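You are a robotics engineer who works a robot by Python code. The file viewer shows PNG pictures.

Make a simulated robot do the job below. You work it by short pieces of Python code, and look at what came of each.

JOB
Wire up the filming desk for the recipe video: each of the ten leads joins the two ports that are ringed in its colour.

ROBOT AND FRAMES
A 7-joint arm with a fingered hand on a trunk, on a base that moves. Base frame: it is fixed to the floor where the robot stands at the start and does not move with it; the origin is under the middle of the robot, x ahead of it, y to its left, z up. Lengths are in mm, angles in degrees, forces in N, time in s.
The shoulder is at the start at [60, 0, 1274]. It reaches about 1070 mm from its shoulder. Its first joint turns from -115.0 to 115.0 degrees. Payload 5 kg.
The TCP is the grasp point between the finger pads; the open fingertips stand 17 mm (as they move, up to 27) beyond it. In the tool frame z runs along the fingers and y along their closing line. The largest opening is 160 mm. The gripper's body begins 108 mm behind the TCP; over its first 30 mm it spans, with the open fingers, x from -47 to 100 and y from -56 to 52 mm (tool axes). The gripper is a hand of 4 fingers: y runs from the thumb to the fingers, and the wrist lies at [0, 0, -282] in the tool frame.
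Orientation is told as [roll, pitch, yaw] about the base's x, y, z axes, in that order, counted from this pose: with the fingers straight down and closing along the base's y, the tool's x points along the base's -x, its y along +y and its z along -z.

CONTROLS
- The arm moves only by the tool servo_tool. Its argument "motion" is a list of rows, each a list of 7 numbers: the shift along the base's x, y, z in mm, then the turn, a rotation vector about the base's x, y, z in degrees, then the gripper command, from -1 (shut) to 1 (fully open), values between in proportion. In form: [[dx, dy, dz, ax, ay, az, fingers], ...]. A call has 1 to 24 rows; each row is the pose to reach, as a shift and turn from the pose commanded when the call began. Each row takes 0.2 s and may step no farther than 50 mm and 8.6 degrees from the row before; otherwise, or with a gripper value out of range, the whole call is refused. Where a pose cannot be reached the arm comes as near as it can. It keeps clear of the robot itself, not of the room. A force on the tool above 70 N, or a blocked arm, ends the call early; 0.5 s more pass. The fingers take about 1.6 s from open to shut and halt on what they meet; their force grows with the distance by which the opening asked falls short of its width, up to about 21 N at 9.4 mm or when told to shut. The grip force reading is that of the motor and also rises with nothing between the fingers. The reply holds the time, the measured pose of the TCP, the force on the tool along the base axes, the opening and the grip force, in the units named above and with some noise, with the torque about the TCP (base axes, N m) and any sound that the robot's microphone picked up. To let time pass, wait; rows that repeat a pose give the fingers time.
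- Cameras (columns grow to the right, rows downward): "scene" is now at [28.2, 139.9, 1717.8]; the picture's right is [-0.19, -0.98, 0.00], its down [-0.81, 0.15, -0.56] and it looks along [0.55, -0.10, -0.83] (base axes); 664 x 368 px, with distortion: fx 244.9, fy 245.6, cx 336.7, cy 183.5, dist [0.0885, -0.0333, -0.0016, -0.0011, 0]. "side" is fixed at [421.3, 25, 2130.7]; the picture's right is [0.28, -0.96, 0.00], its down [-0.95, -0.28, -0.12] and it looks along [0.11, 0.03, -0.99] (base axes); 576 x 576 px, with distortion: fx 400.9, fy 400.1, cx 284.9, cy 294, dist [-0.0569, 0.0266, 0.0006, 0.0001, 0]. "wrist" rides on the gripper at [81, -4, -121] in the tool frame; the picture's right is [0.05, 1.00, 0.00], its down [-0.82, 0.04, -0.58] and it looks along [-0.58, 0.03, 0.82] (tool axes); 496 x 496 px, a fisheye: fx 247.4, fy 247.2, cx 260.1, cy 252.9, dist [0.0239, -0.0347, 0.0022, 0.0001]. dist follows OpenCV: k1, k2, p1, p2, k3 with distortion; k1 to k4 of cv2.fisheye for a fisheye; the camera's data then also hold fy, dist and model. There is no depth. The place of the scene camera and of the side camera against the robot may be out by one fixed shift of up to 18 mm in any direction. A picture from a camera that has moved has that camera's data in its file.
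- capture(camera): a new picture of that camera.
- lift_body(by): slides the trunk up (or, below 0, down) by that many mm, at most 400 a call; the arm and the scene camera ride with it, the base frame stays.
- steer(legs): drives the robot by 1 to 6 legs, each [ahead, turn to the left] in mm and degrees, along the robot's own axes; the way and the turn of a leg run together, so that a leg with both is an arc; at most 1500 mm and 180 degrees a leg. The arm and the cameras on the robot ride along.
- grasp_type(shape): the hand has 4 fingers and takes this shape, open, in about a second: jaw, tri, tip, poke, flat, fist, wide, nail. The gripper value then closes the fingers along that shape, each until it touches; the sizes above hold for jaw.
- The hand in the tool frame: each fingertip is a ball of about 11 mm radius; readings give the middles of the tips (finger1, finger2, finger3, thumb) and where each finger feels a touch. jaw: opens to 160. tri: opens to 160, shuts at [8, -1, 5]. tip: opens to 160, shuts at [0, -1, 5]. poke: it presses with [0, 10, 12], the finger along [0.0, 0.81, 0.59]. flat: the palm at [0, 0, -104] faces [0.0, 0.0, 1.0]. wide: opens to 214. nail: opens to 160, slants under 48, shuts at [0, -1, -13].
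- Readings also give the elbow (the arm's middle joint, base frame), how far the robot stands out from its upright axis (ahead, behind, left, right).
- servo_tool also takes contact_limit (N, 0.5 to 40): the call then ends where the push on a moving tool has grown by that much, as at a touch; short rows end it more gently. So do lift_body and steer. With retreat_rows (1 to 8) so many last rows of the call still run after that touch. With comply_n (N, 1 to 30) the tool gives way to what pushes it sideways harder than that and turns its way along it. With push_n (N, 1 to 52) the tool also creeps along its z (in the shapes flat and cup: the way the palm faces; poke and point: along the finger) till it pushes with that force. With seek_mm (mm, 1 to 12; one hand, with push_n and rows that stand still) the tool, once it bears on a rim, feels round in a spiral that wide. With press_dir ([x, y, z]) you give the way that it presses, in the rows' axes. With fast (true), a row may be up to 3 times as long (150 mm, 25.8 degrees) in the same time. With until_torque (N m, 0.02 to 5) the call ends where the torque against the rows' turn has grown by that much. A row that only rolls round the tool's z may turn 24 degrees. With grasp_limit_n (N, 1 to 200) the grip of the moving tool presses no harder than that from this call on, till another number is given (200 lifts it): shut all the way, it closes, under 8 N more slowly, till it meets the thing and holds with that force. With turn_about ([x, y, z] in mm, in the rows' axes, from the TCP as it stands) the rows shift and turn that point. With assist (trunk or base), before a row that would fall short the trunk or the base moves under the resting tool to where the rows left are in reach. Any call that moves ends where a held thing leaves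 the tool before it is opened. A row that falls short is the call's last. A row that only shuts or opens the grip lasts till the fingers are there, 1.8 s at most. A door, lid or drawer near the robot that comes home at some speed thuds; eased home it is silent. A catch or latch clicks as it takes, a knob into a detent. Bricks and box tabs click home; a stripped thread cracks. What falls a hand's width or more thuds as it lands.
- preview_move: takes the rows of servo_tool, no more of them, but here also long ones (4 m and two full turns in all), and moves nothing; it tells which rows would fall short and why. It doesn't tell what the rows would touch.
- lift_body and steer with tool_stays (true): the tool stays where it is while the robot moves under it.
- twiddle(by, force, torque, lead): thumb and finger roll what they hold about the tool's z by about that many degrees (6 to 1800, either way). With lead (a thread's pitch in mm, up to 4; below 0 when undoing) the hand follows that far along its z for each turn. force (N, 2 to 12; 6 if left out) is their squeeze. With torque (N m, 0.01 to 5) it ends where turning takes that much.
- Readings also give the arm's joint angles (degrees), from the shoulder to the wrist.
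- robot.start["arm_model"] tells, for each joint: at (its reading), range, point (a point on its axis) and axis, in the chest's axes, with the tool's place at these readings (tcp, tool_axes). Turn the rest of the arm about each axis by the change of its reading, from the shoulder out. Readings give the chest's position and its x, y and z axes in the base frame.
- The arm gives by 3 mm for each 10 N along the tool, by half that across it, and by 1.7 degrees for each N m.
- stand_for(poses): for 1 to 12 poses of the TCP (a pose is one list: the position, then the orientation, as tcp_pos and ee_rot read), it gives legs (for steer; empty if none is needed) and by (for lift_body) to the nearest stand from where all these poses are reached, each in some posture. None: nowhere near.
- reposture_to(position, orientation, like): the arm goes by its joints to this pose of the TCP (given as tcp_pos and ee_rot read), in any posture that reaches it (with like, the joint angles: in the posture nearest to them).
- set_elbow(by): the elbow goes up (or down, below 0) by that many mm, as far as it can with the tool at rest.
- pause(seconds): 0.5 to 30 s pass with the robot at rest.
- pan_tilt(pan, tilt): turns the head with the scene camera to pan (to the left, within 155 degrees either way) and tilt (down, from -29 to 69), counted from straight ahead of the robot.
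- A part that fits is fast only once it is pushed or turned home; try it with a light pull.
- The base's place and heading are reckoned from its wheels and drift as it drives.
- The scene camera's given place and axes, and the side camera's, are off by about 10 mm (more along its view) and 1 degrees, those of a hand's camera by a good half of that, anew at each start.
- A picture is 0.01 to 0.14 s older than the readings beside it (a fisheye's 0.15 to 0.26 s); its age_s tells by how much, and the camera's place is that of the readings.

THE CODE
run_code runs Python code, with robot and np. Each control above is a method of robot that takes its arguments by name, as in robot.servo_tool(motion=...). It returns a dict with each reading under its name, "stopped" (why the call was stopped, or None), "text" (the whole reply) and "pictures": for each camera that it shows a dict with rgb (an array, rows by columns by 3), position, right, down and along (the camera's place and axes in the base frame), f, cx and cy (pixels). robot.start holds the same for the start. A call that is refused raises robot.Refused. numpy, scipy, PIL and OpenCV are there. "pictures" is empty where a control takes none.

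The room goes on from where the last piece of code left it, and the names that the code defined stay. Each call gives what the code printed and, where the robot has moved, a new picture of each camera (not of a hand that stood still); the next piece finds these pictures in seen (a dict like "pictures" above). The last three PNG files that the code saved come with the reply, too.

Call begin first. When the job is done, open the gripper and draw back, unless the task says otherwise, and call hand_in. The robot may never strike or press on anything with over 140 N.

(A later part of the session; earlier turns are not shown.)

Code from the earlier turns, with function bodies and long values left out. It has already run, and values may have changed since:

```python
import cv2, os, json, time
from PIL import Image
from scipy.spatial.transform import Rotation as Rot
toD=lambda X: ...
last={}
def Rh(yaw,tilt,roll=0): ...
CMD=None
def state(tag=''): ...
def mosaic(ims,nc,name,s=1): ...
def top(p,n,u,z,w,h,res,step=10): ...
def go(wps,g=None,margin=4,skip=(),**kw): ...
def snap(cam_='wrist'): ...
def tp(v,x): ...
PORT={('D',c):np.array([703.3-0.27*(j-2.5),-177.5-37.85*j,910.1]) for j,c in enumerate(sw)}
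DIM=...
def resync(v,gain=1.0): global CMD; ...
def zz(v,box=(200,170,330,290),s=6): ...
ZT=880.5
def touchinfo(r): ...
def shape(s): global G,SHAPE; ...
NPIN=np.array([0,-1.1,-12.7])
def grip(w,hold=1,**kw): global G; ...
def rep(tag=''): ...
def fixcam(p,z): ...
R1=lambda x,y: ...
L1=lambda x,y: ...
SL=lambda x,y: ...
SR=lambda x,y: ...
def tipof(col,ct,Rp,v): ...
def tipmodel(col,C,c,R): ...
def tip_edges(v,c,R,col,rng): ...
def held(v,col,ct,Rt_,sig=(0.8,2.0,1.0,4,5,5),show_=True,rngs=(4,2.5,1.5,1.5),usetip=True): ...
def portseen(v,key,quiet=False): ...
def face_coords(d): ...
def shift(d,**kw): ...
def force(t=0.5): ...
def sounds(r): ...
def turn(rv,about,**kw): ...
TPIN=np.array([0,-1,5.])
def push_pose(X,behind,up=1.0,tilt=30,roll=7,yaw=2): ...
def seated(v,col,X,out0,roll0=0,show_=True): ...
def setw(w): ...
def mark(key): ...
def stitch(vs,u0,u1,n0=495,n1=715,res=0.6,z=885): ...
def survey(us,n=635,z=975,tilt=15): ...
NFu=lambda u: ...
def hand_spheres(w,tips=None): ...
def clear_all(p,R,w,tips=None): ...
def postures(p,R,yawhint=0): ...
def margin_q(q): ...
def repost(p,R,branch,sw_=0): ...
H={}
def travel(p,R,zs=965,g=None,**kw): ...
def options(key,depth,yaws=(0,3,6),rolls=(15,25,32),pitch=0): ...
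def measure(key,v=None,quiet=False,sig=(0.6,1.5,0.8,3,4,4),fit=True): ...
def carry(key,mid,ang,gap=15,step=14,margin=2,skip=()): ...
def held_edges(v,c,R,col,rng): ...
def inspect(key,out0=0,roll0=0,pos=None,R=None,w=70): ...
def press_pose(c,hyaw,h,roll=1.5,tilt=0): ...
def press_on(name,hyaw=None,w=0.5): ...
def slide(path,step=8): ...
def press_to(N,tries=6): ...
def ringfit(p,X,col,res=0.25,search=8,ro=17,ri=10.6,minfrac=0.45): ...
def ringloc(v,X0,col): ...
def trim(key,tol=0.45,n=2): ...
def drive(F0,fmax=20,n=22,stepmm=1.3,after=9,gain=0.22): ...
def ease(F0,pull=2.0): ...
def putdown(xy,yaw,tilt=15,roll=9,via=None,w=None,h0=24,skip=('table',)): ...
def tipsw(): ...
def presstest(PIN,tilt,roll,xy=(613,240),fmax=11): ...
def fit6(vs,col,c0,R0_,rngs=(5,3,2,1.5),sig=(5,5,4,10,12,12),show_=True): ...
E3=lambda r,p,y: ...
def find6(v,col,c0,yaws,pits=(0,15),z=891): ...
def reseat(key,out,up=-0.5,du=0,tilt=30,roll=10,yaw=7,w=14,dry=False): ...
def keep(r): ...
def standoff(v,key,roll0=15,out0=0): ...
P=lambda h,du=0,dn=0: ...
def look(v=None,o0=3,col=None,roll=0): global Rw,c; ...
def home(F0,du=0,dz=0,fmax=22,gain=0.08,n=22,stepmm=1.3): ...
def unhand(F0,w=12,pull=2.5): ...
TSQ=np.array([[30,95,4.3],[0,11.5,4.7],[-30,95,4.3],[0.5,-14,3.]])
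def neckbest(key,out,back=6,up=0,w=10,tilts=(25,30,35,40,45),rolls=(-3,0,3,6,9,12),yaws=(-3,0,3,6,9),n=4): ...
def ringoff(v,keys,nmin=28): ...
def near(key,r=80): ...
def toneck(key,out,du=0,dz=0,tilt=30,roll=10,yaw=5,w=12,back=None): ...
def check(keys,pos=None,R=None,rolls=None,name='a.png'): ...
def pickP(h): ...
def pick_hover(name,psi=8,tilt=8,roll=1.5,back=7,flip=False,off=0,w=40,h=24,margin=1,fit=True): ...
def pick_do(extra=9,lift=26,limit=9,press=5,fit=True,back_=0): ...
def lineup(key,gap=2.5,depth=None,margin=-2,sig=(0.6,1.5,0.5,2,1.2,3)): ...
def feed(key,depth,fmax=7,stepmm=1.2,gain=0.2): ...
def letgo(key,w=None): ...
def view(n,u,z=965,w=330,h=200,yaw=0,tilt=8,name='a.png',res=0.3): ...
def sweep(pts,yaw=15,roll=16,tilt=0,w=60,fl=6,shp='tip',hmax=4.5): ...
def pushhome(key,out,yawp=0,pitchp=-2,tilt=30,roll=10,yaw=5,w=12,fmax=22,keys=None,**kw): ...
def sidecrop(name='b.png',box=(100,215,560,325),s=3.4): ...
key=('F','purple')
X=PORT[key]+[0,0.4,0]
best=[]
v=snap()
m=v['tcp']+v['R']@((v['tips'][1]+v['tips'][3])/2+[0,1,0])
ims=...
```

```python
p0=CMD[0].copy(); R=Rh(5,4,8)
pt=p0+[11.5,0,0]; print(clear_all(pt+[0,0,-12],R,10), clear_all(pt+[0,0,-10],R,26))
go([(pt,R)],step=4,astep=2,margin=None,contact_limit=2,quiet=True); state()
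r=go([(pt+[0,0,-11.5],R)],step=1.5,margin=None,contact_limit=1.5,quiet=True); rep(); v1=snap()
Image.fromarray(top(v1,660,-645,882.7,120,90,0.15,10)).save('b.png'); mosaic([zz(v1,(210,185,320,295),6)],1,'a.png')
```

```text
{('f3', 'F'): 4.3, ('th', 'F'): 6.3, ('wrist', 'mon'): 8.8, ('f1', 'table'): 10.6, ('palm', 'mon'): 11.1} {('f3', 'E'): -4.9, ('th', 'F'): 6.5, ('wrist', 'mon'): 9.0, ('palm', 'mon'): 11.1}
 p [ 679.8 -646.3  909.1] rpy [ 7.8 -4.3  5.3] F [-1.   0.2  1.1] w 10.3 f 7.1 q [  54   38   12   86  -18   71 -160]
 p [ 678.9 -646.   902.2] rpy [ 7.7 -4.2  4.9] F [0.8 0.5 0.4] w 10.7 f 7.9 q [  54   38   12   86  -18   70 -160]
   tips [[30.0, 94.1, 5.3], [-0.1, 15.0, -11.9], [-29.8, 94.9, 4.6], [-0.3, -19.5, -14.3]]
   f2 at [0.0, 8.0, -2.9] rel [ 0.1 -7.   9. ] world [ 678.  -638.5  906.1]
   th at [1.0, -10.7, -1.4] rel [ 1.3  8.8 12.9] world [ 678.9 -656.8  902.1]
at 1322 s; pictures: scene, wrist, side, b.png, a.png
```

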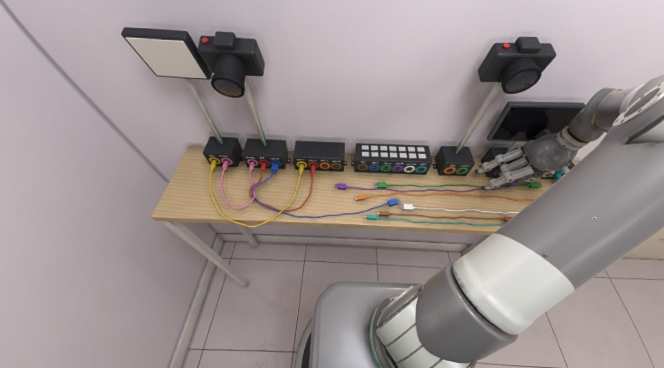

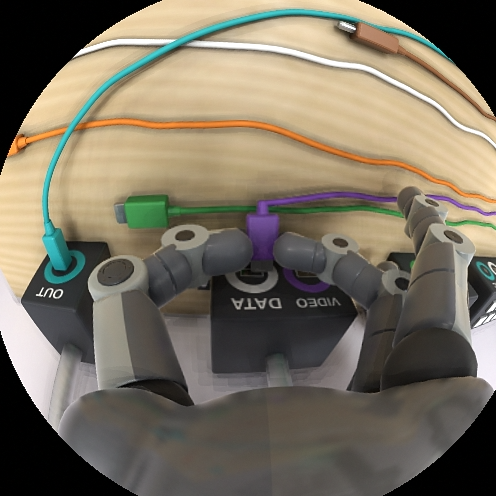

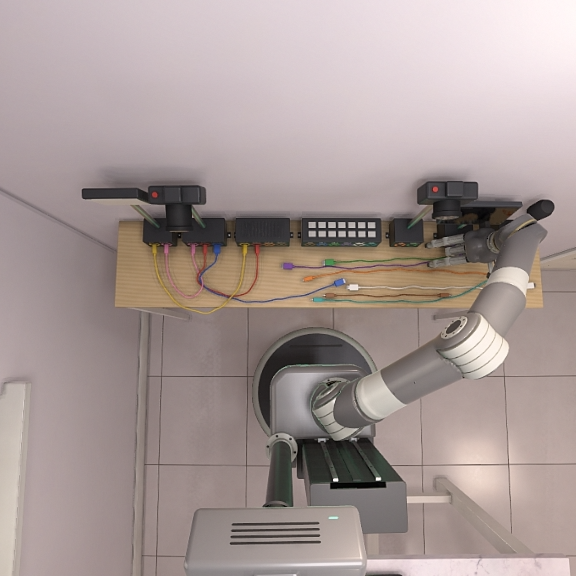

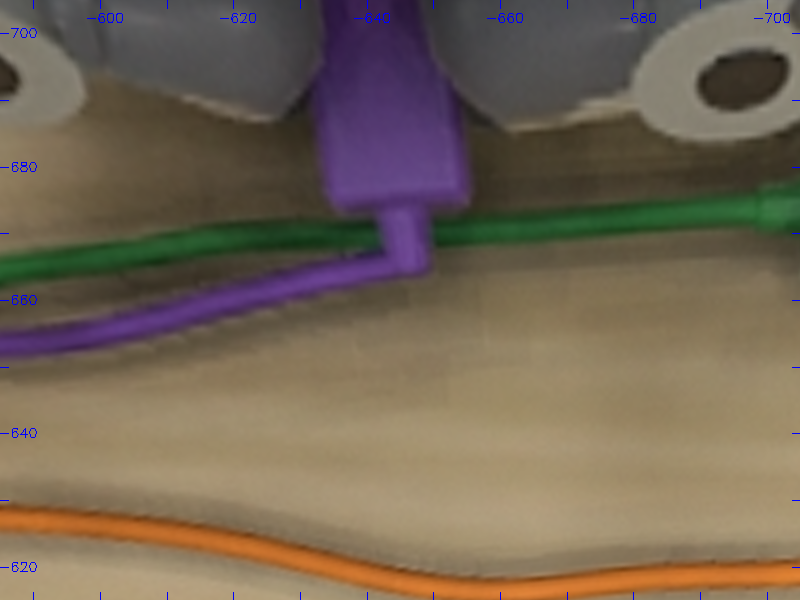

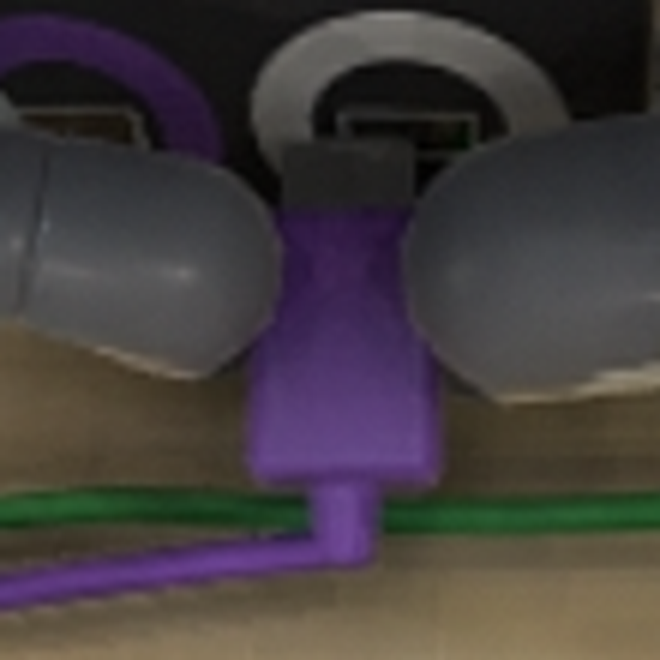

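```python
shift([-3,-1.5,1.0],step=2); shift([0,0,-4],step=1.5); print(force().round(1)); shift([0,0,-2.5],step=1.5); print(force().round(1)); rep(); v1=snap()
Image.fromarray(top(v1,660,-645,882.7,120,90,0.15,10)).save('b.png'); mosaic([zz(v1,(210,185,320,295),6)],1,'a.png')
```

```text
[-0.5 -0.1 -0.1]
[-0.1 -0.2  0.1]
 p [ 676.8 -646.8  898.3] rpy [ 7.7 -4.2  4.9] F [-0.1 -0.2  0.1] w 10.8 f 8.2 q [  55   38   12   86  -18   69 -160]
   tips [[30.0, 94.1, 5.3], [-0.2, 14.2, -13.3], [-29.8, 94.9, 4.6], [0.5, -19.6, -14.1]]
   f2 at [1.1, 7.5, -2.6] rel [ 1.3 -6.7 10.7] world [ 674.9 -639.9  901.8]
   th at [1.5, -11.3, -2.0] rel [ 1.   8.3 12.1] world [ 676.3 -658.4  898.7]
at 1326 s; pictures: scene, wrist, side, b.png, a.png
```

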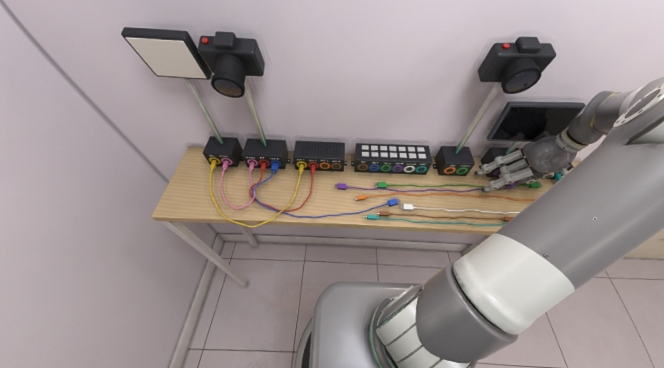

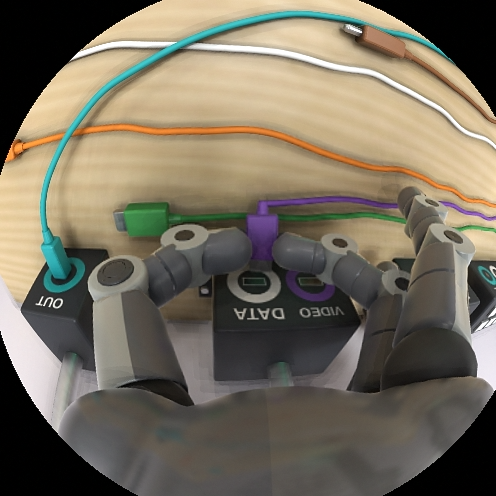

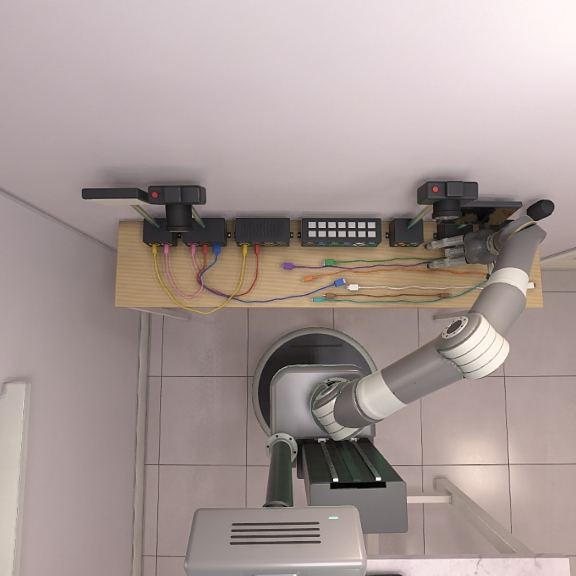

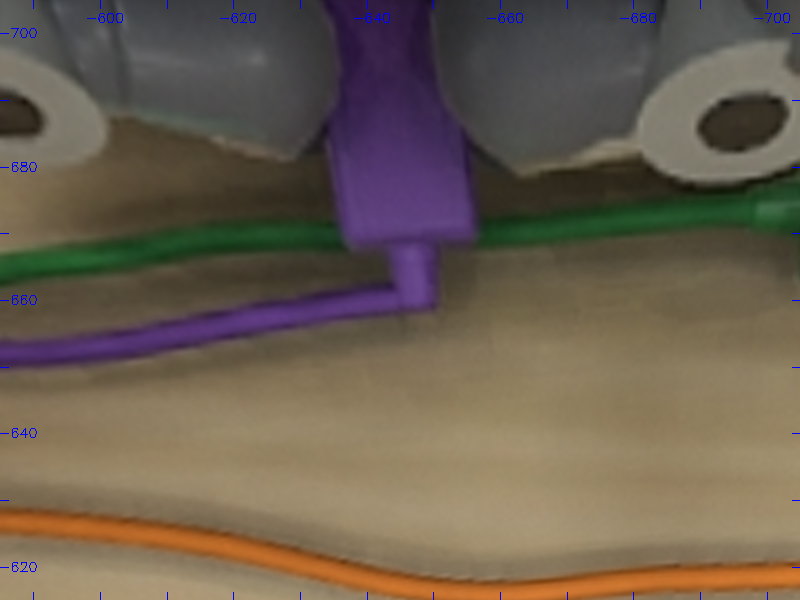

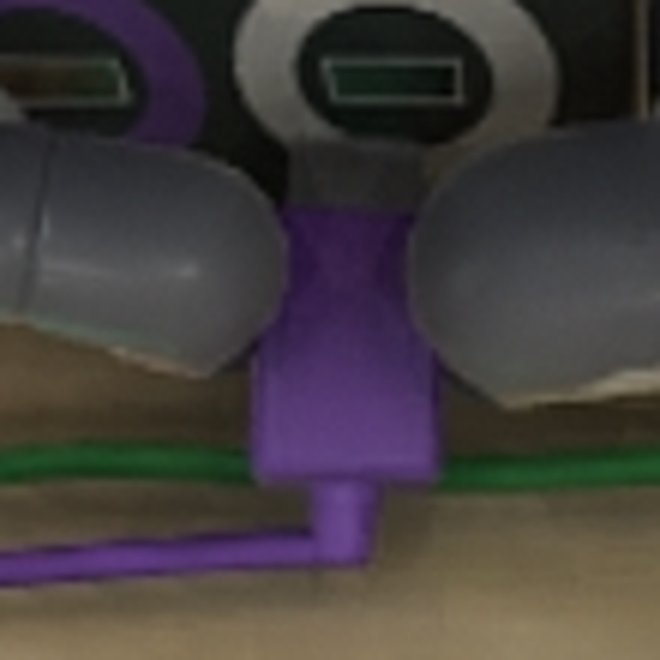

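```python
shift([0,0,-2.5],step=1.2); print(force().round(1)); v1=snap()
for w in (17,19,21,23): print(w,clear_all(CMD[0],CMD[1],w))
grip(19,hold=2); rep(); v2=snap()
shift([-2,0,10],step=3); shift([-14,0,25],step=8); v3=snap(); resync(v3,.8); state()
mosaic([zz(x,(210,185,320,295),4) for x in (v1,v2)],2,'a.png')
Image.fromarray(top(v3,665,-645,886,120,90,0.15,10)).save('b.png')
```

```text
[0.1 1.  1.4]
17 {('f3', 'F'): 3.1, ('f1', 'table'): 8.8, ('th', 'F'): 11.7}
19 {('f3', 'F'): 3.1, ('f1', 'table'): 8.8, ('th', 'F'): 11.7}
21 {('f3', 'F'): 3.1, ('f1', 'table'): 8.8, ('th', 'F'): 11.7}
23 {('f3', 'F'): 3.1, ('f1', 'table'): 8.8, ('th', 'F'): 11.7}
 p [ 675.2 -646.6  895.8] rpy [ 7.7 -4.2  5. ] F [-0.5 -0.1  0.3] w 19.8 f 0.1 q [  55   39   12   86  -18   69 -160]
   tips [[30.8, 124.4, -15.2], [0.2, 20.4, -12.6], [-30.1, 119.5, -8.6], [0.3, -23.1, -13.8]]
   f3 at [-38.9, 122.9, -8.8] rel [-8.8  3.4 -0.2] world [ 701.4 -523.2  923.8]
 p [ 660.  -646.6  932. ] rpy [ 7.6 -4.3  4.9] F [ 0.1  0.1 -0.2] w 19.6 f 0.1 q [  56   35   12   88  -18   73 -162]
at 1333 s; pictures: scene, wrist, side, a.png, b.png
```

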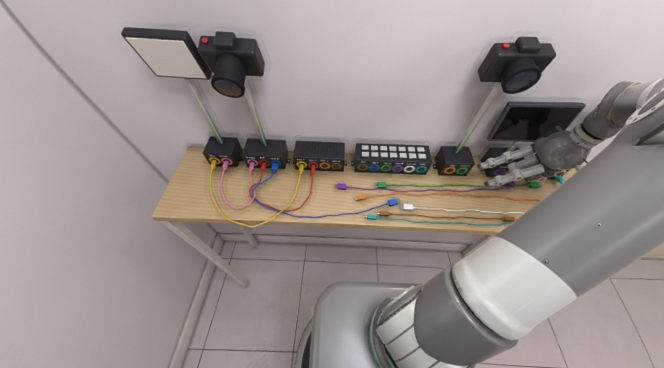

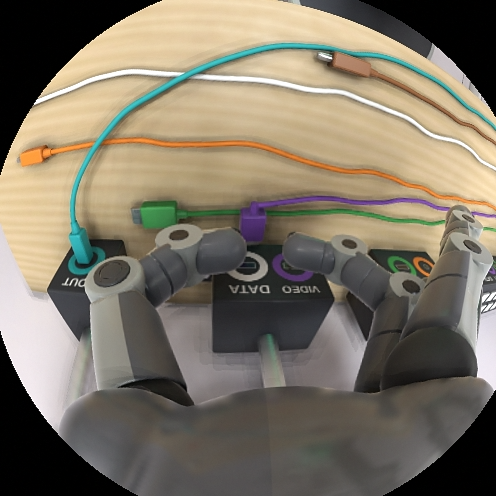

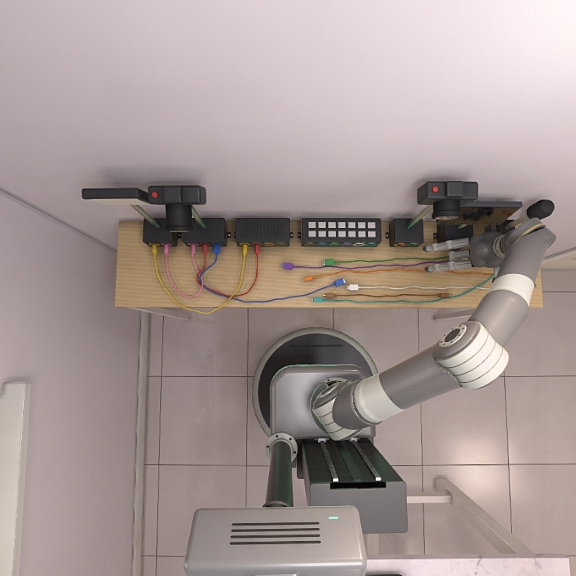

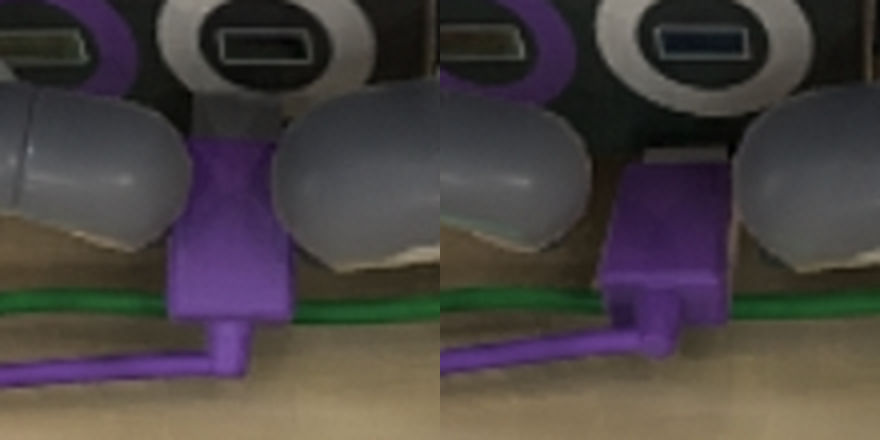

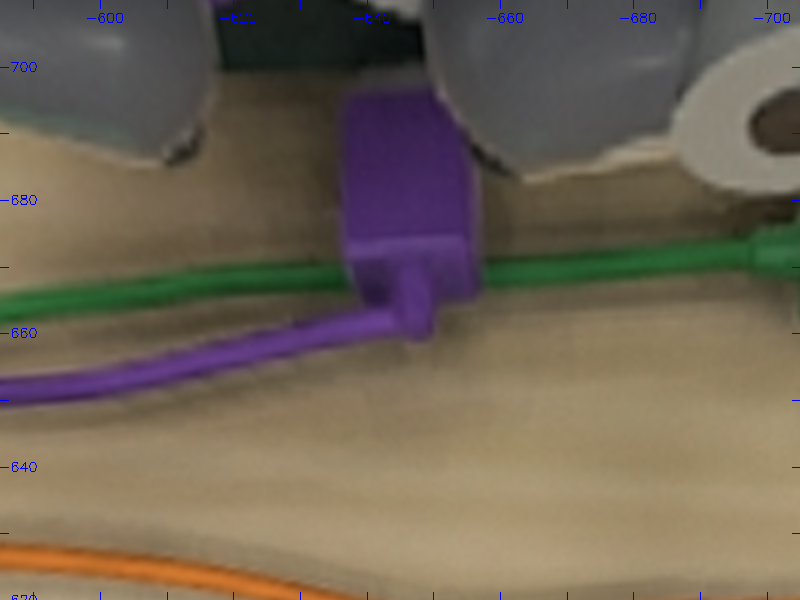

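```python
go([((625,-645,965),Rh(5,12,4))],margin=1); shape('tip'); setw(60)
go([((640,-646,935),Rh(5,18,2))],margin=1); force(); v=snap(); resync(v,.7)
c,R,ims=fit6([v],'purple',(676,-647,890.5),E3(0,12,0),rngs=(4,3,2,1.5,1.5),sig=(4,4,1.5,6,4,6)); mosaic(ims,1,'a.png',1.5)
Image.fromarray(top(v,665,-645,882.7,120,90,0.15,10)).save('b.png'); print(TPIN,TSQ,NPIN)
```

```text
purple at [ 674.8 -647.4  890.9] h 10.4 rpy [-0.9 11.7  3.8] n 111 med 0.13
[ 0. -1.  5.] [[ 30.   95.    4.3]
 [  0.   11.5   4.7]
 [-30.   95.    4.3]
 [  0.5 -14.    3. ]] [  0.   -1.1 -12.7]
at 1339 s; pictures: scene, wrist, side, a.png, b.png
```

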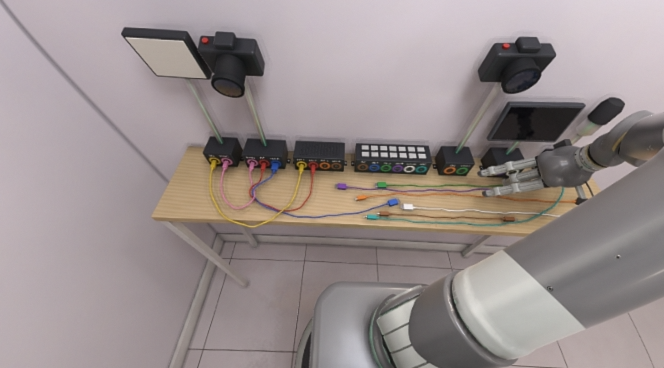

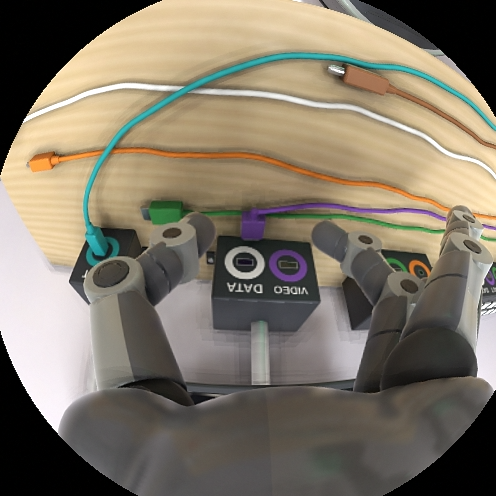

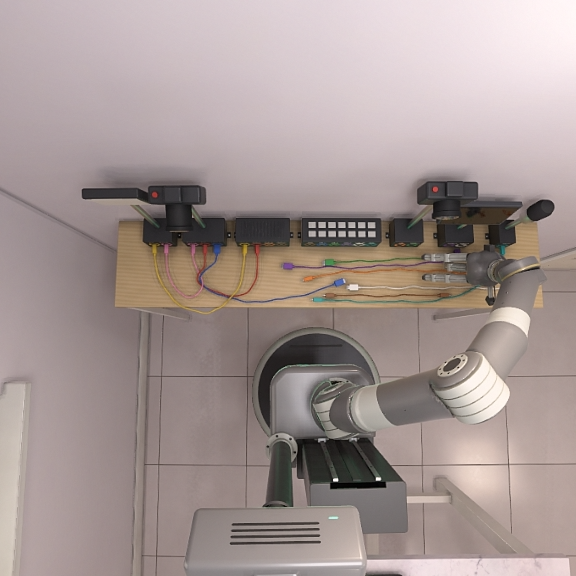

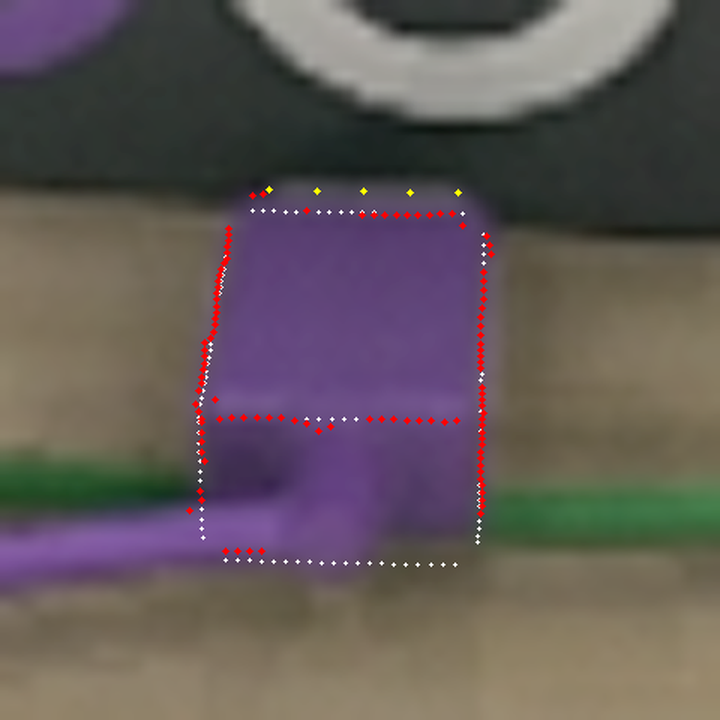

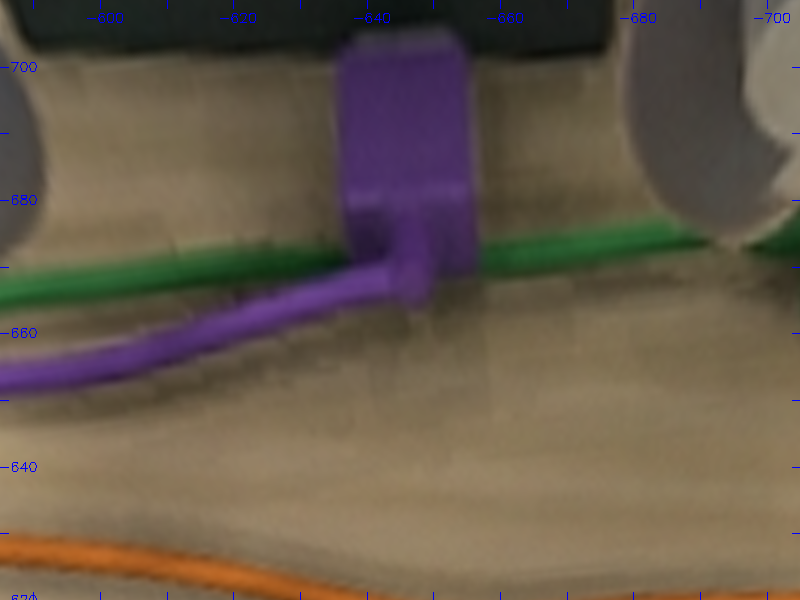

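```python
def tip_pick(col,c,Rp,psi=10,tilt=18,roll=4,back=11.5,up=1.5,extra=9,limit=10,lift=(-6,0,22),margin=-1):
    yaw=Rot.from_matrix(Rp).as_euler('xyz',degrees=True)[2]; R=Rh(yaw+psi,tilt,roll); m=c+Rp@[-back,0,0]+[0,0,up]; p=m-R@TPIN; w=DIM[col][1]+extra
    H.update(col=col); print('pinch height',round(m[2]-ZT,1),{k:x for k,x in clear_all(p,R,w).items()})
    go([(p+[-3,0,24],R)],margin=margin,step=15); setw(w); v=snap(); resync(v,.8)
    go([(p+[-1,0,10],R)],margin=None,step=5); v=snap(); resync(v,.6)
    r=go([(p,R)],margin=None,step=1.5,contact_limit=2.0,quiet=True); touchinfo(r); v0=snap(); m0=v0['tcp']+v0['R']@TPIN; print('at',(Rp.T@(m0-c)).round(1),r['stopped'])
    if m0[2]-m[2]>2.0:
        print('high'); return [cv2.resize(zz(v0,(200,190,320,310),4),(648,648))]
    grip(0,hold=2,grasp_limit_n=limit); v1=snap(); rep('shut')
    shift(lift,step=5); v2=snap(); resync(v2,.7); state('lifted')
    ims=[cv2.resize(zz(x,(200,190,320,310),4),(648,648)) for x in (v0,v2)]
    if last['grip_width']<5: print('EMPTY'); return ims
    Rt=v1['R'].T@Rp; mid=(v2['tips'][1]+v2['tips'][3])/2+[0,1,0]; ct=mid+Rt@[back,0,-up]
    ct,Rt,im=held(v2,col,ct,Rt,sig=(2,2,1.5,5,5,7),rngs=(5,3,2,1.5,1.5)); H.update(ct=ct,Rp=Rt,v=v2)
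    print('skew',round(-np.degrees(np.arcsin(Rt[1,0])),1))
    return ims+[im]
ims=tip_pick('purple',c,R); mosaic(ims,len(ims),'a.png',0.8)
```

```text
pinch height 14.2 {('th', 'table'): 1.3, ('f2', 'table'): 4.9}
at [-13.4  -0.1   5.1] stopped in row 7: the force on the tool changed by as much as was asked; the commanded pose now lies on the row's line, as far along as the tool got
high
at 1346 s; pictures: scene, wrist, side, a.png
```

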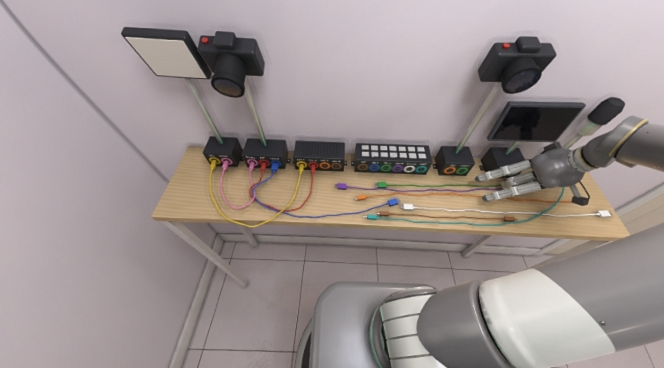

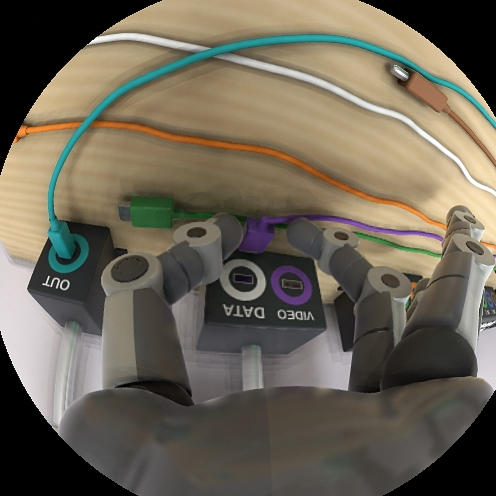

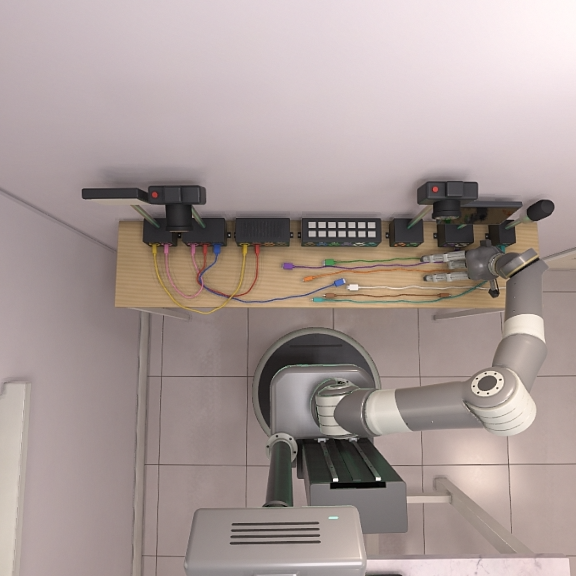

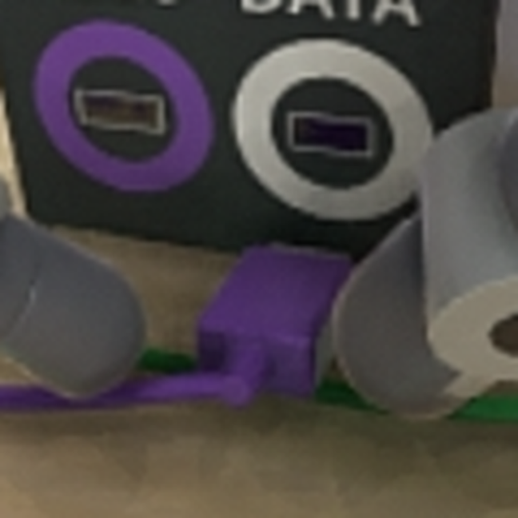

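```python
print(force().round(1)); rep(); v=snap(); T=v['tcp']+v['tips']@v['R'].T; print((T-[0,0,ZT]).round(1)); print(((T-c)@R).round(1))
c2,R2,ims=fit6([v],'purple',c,R,rngs=(3,2,1.5,1.5),sig=(3,3,1.5,6,4,6)); mosaic(ims,1,'a.png',1.5)
```

```text
[0.  0.2 1.1]
 p [ 661.6 -647.8  903.6] rpy [  4.  -18.3  14. ] F [0.  0.2 1.1] w 26.8 f 0.0 q [  83   38   41   98  -22   54 -163]
   tips [[29.9, 124.5, -15.4], [0.5, 23.8, 6.8], [-30.2, 125.0, -14.4], [0.4, -25.4, 4.1]]
[[ 596.2 -537.2   36.2]
 [ 656.2 -624.2   18. ]
 [ 651.7 -522.6   54.2]
 [ 668.5 -671.9   17.5]]
[[-74.9 115.   12.7]
 [-18.2  24.3   4.4]
 [-23.3 125.4  41.8]
 [ -9.2 -24.1   5. ]]
purple at [ 675.4 -648.3  889.8] h 9.3 rpy [-2.5  8.9  0.8] n 76 med 0.29
at 1347 s; pictures: scene, wrist, side, a.png
```

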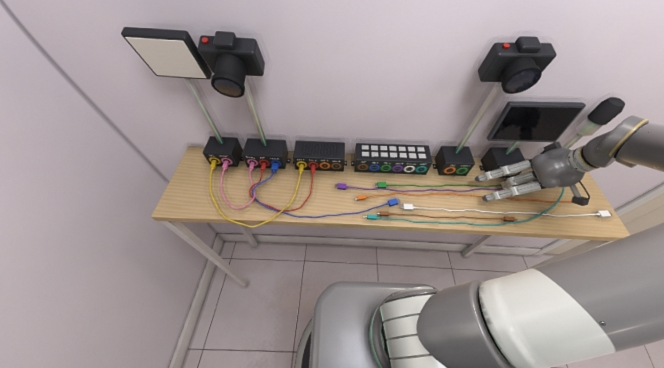

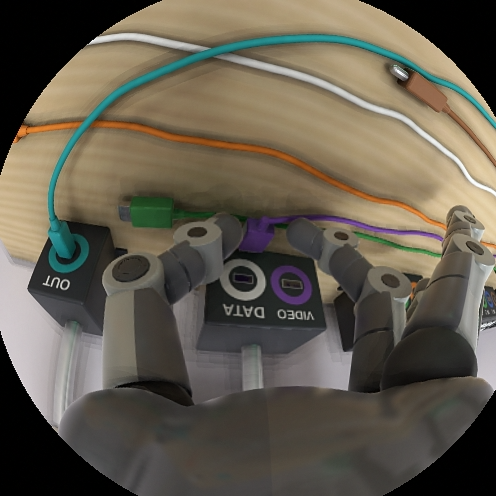

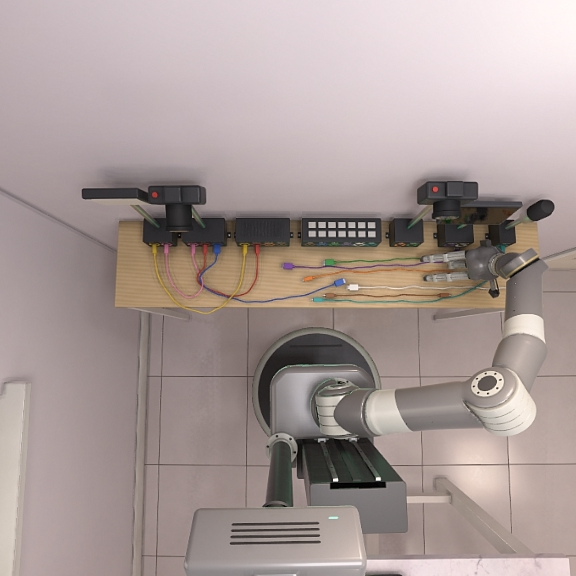

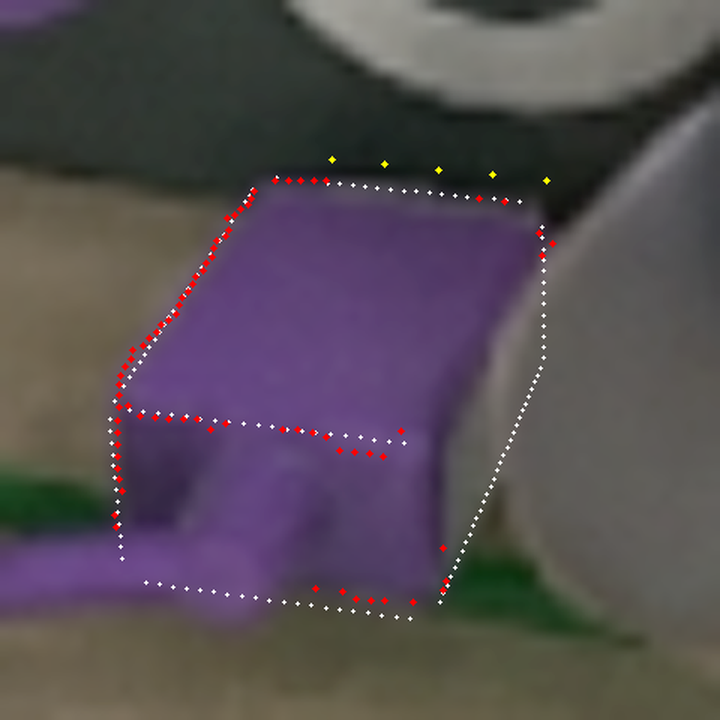

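```python
shift([0,0,12],step=4); v=snap(); resync(v,.7)
c2,R2,ims=fit6([v],'purple',c,R,rngs=(3,2,1.5,1.5),sig=(3,3,1.5,6,4,6)); c,R=c2,R2
ims=tip_pick('purple',c,R,psi=2,tilt=15,roll=4,back=10.5,up=2.0,extra=7); mosaic(ims,len(ims),'a.png',0.8)
```

```text
purple at [ 674.9 -647.3  890.6] h 10.1 rpy [ 7.3 10.5  6.8] n 75 med 0.42
pinch height 14.0 {('th', 'table'): 1.2, ('f2', 'table'): 4.6}
at [-12.3  -0.1   5.7] stopped in row 6: the force on the tool changed by as much as was asked; the commanded pose now lies on the row's line, as far along as the tool got
high
at 1354 s; pictures: scene, wrist, side, a.png
```

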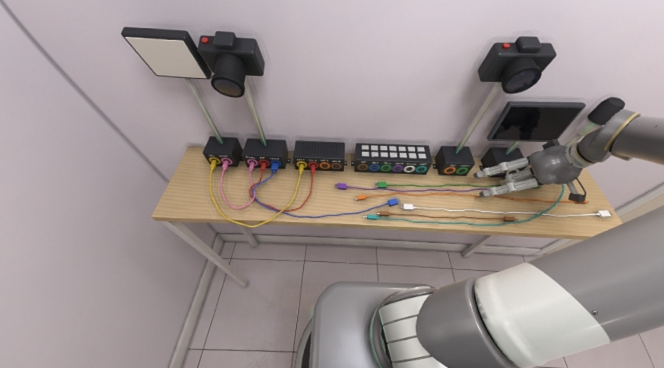

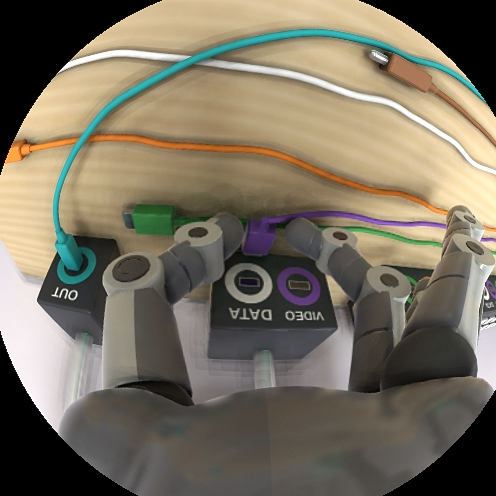

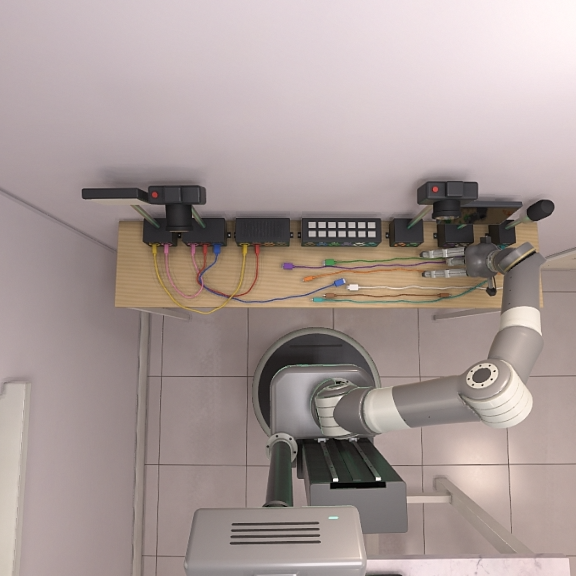

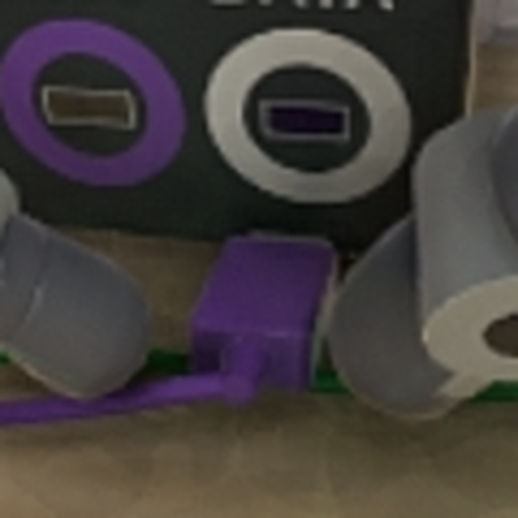

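```python
for k in range(5):
    F=force(); v=snap(); T=v['tcp']+v['tips']@v['R'].T; print(F.round(1),np.round(last.get('torque',[0]),2),(T[[1,3]]-[0,0,ZT]).round(1).tolist(),(v['rtcp']-v['tcp']).round(1)); touchinfo(last)
    if F[2]>2.5 or k==4: break
    shift([0.3,0,-1.2])
mosaic([zz(v,(200,190,320,310),7)],1,'a.png'); print(last.keys())
```

```text
[ 0.4 -0.6  1.5] [0] [[660.0, -625.5, 17.7], [668.0, -673.1, 16.0]] [ 0.5  0.4 -0.1]
[ 0.4 -0.1  2.7] [0] [[660.0, -625.6, 17.2], [668.0, -673.2, 17.2]] [ 0.5  0.3 -0.1]
dict_keys(['stopped', 'text', 'clock', 'tcp_pos', 'ee_rot', 'wrist_force', 'mean force', 'moment', 'grip_width', 'finger_force', 'shape', 'fingertips', 'joint angles', 'elbow', 'trunk travel left (down, up)', 'robot x, y, heading', 'stands out', 'chest position', 'chest axes', 'head pan, tilt', 'pictures'])
at 1357 s; pictures: scene, wrist, side, a.png
```

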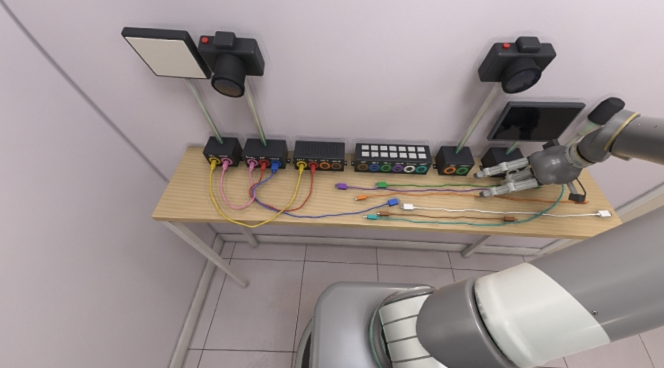

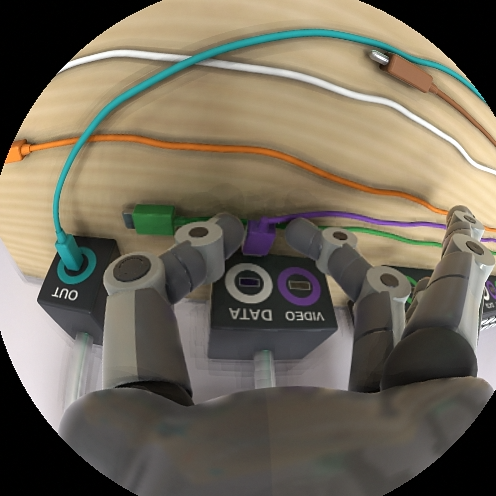

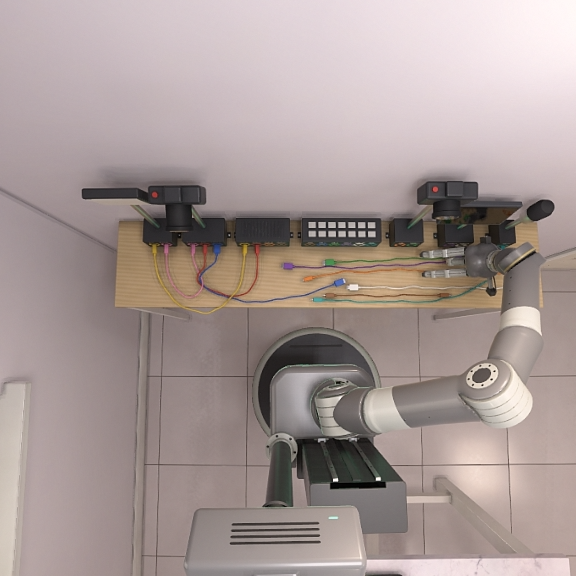

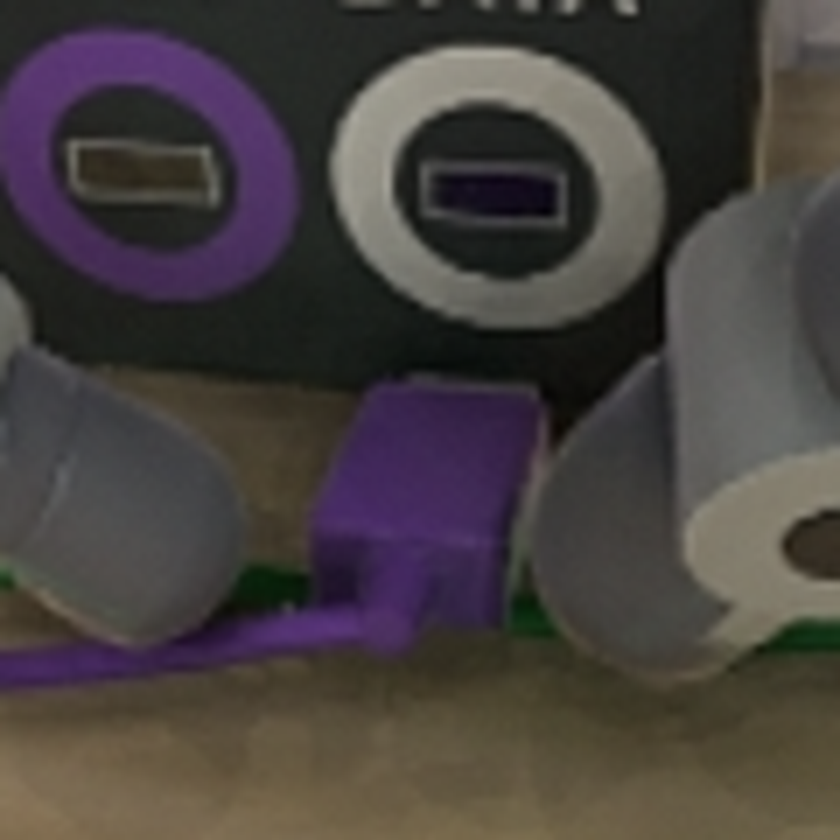

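```python
print(toD(last['moment']).round(3))
shift([0,0,7],step=3); force(); M0=toD(last['moment']); print(M0.round(3))
Rn=Rh(1,14,3); m=np.array([662.8,-647.8,ZT+22]); go([(m-Rn@TPIN,Rn)],margin=None,astep=3); v=snap(); resync(v,.8); shift([0,0,-4],step=2)
for k in range(7):
    F=force(); v=snap(); T=v['tcp']+v['tips']@v['R'].T; print(F.round(1),(toD(last['moment'])-M0).round(3),(T[[1,3]]-[0,0,ZT]).round(1).tolist()); touchinfo(last)
    if F[2]>1.5 or k==6 or T[[1,3],2].mean()-ZT<13.3: break
    shift([0,0,-1.2])
mosaic([zz(v,(200,190,320,310),7)],1,'a.png')
```

```text
[-0.08 -0.02  0.01]
[ 0.   -0.02 -0.01]
[ 0.1 -0.4  0.4] [-0.02  0.01  0.01] [[660.2, -622.9, 15.6], [662.1, -671.8, 15.7]]
[-0.2 -0.5  0.4] [0.   0.04 0.  ] [[660.7, -623.0, 15.3], [662.5, -670.6, 16.2]]
[-0.4 -0.   2.8] [-0.06  0.03  0.01] [[660.6, -623.3, 15.2], [662.4, -670.8, 16.2]]
   th at [8.2, -28.3, 19.6] rel [ 8.7 -4.  15.7] world [ 658.9 -673.7  878.7]
at 1364 s; pictures: scene, wrist, side, a.png
```

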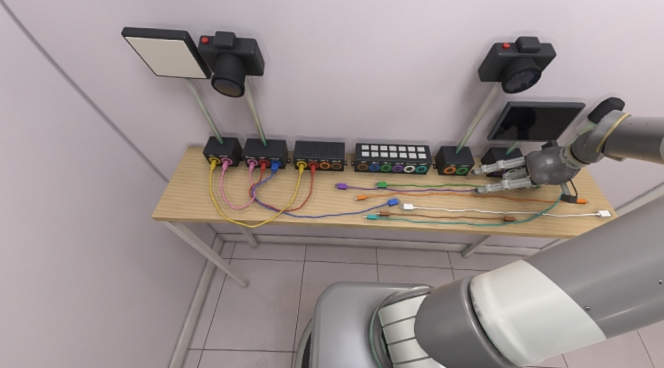

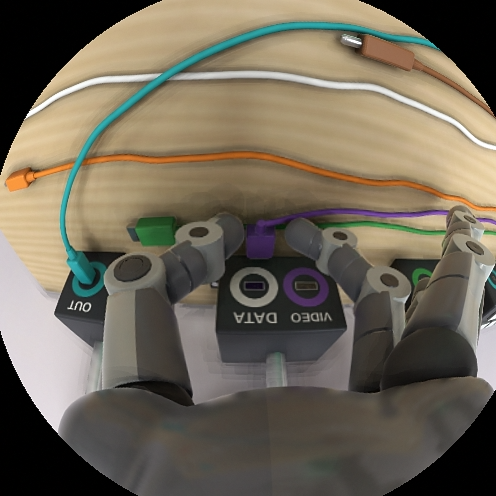

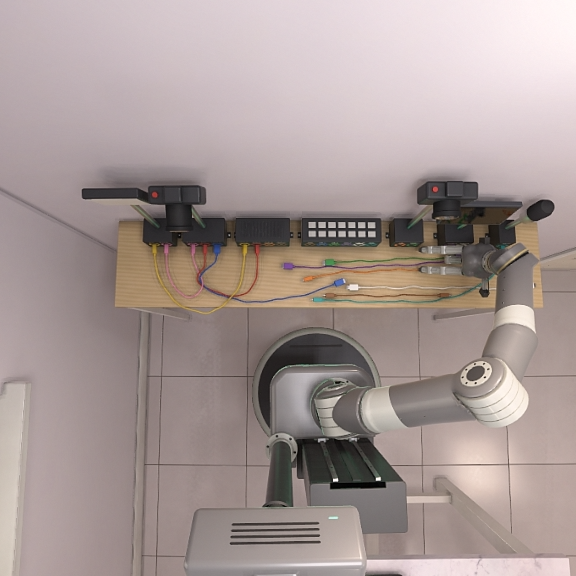

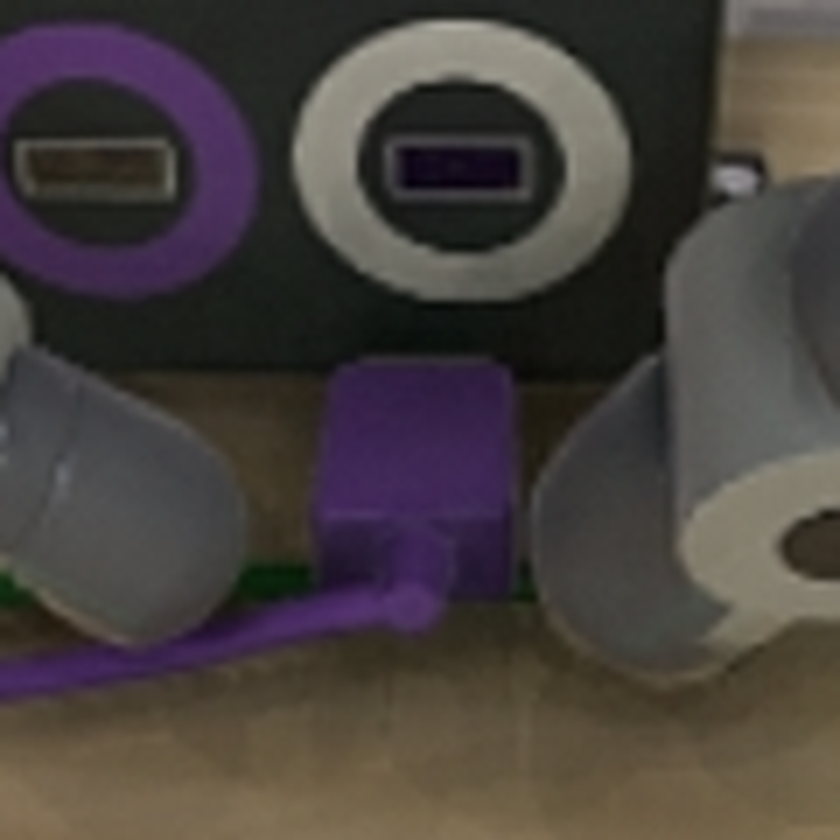

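```python
shift([0,0,0.8]); shift([2.5,0,0]); F=force(); v0=snap(); T=v0['tcp']+v0['tips']@v0['R'].T; print(F.round(1),(T[[1,3]]-[0,0,ZT]).round(1).tolist())
c2,R2,ims=fit6([v0],'purple',c,E3(0,12,2),rngs=(3,2,1.5,1.5),sig=(3,3,1.0,3,4,4)); print(((T[[1,3]]-c2)@R2).round(1))
grip(0,hold=2,grasp_limit_n=8); v1=snap(); rep('shut')
shift([-3,0,8],step=3); v2=snap(); rep('up')
mosaic([cv2.resize(ims[0],(480,480))]+[zz(x,(200,190,320,310),4) for x in (v1,v2)],3,'a.png')
```

```text
[-1.1  0.4  1.4] [[663.3, -623.1, 15.9], [665.2, -670.7, 16.8]]
purple at [ 674.1 -647.1  891.4] h 10.9 rpy [-3.1 11.1  1.4] n 96 med 0.32
[[-11.   24.1   4.2]
 [-10.4 -23.5   2.7]]
shut p [ 662.5 -646.9  902.4] rpy [  3.2 -14.3   1.2] F [-1.7 -1.   1.6] w 9.9 f 8.3 q [  76   35   35  100  -23   51 -146]
   tips [[29.3, 95.2, 4.0], [-0.4, 14.4, 6.3], [-30.0, 95.9, 4.4], [0.2, -19.6, 4.4]]
   f2 at [-3.4, 6.9, 8.4] rel [-3.  -7.5  2.1] world [ 667.6 -639.5  895.5]
   th at [-1.1, -11.8, 7.9] rel [-1.3  7.8  3.5] world [ 666.  -658.2  894.4]
up p [ 660.8 -646.4  909.9] rpy [  3.1 -14.4   1.2] F [-0.2  0.9  1. ] w 5.4 f 4.7 q [  77   34   35  100  -22   52 -146]
   tips [[30.2, 102.4, 0.0], [0.3, 9.7, 5.0], [-30.2, 103.8, 0.2], [0.5, -13.9, 3.2]]
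   f2 at [-4.2, 5.4, 14.0] rel [-4.5 -4.3  9. ] world [ 668.1 -640.1  897.7]
   th at [-0.4, -7.8, 12.6] rel [-0.9  6.1  9.4] world [ 664.6 -653.5  897.4]
at 1370 s; pictures: scene, wrist, side, a.png
```

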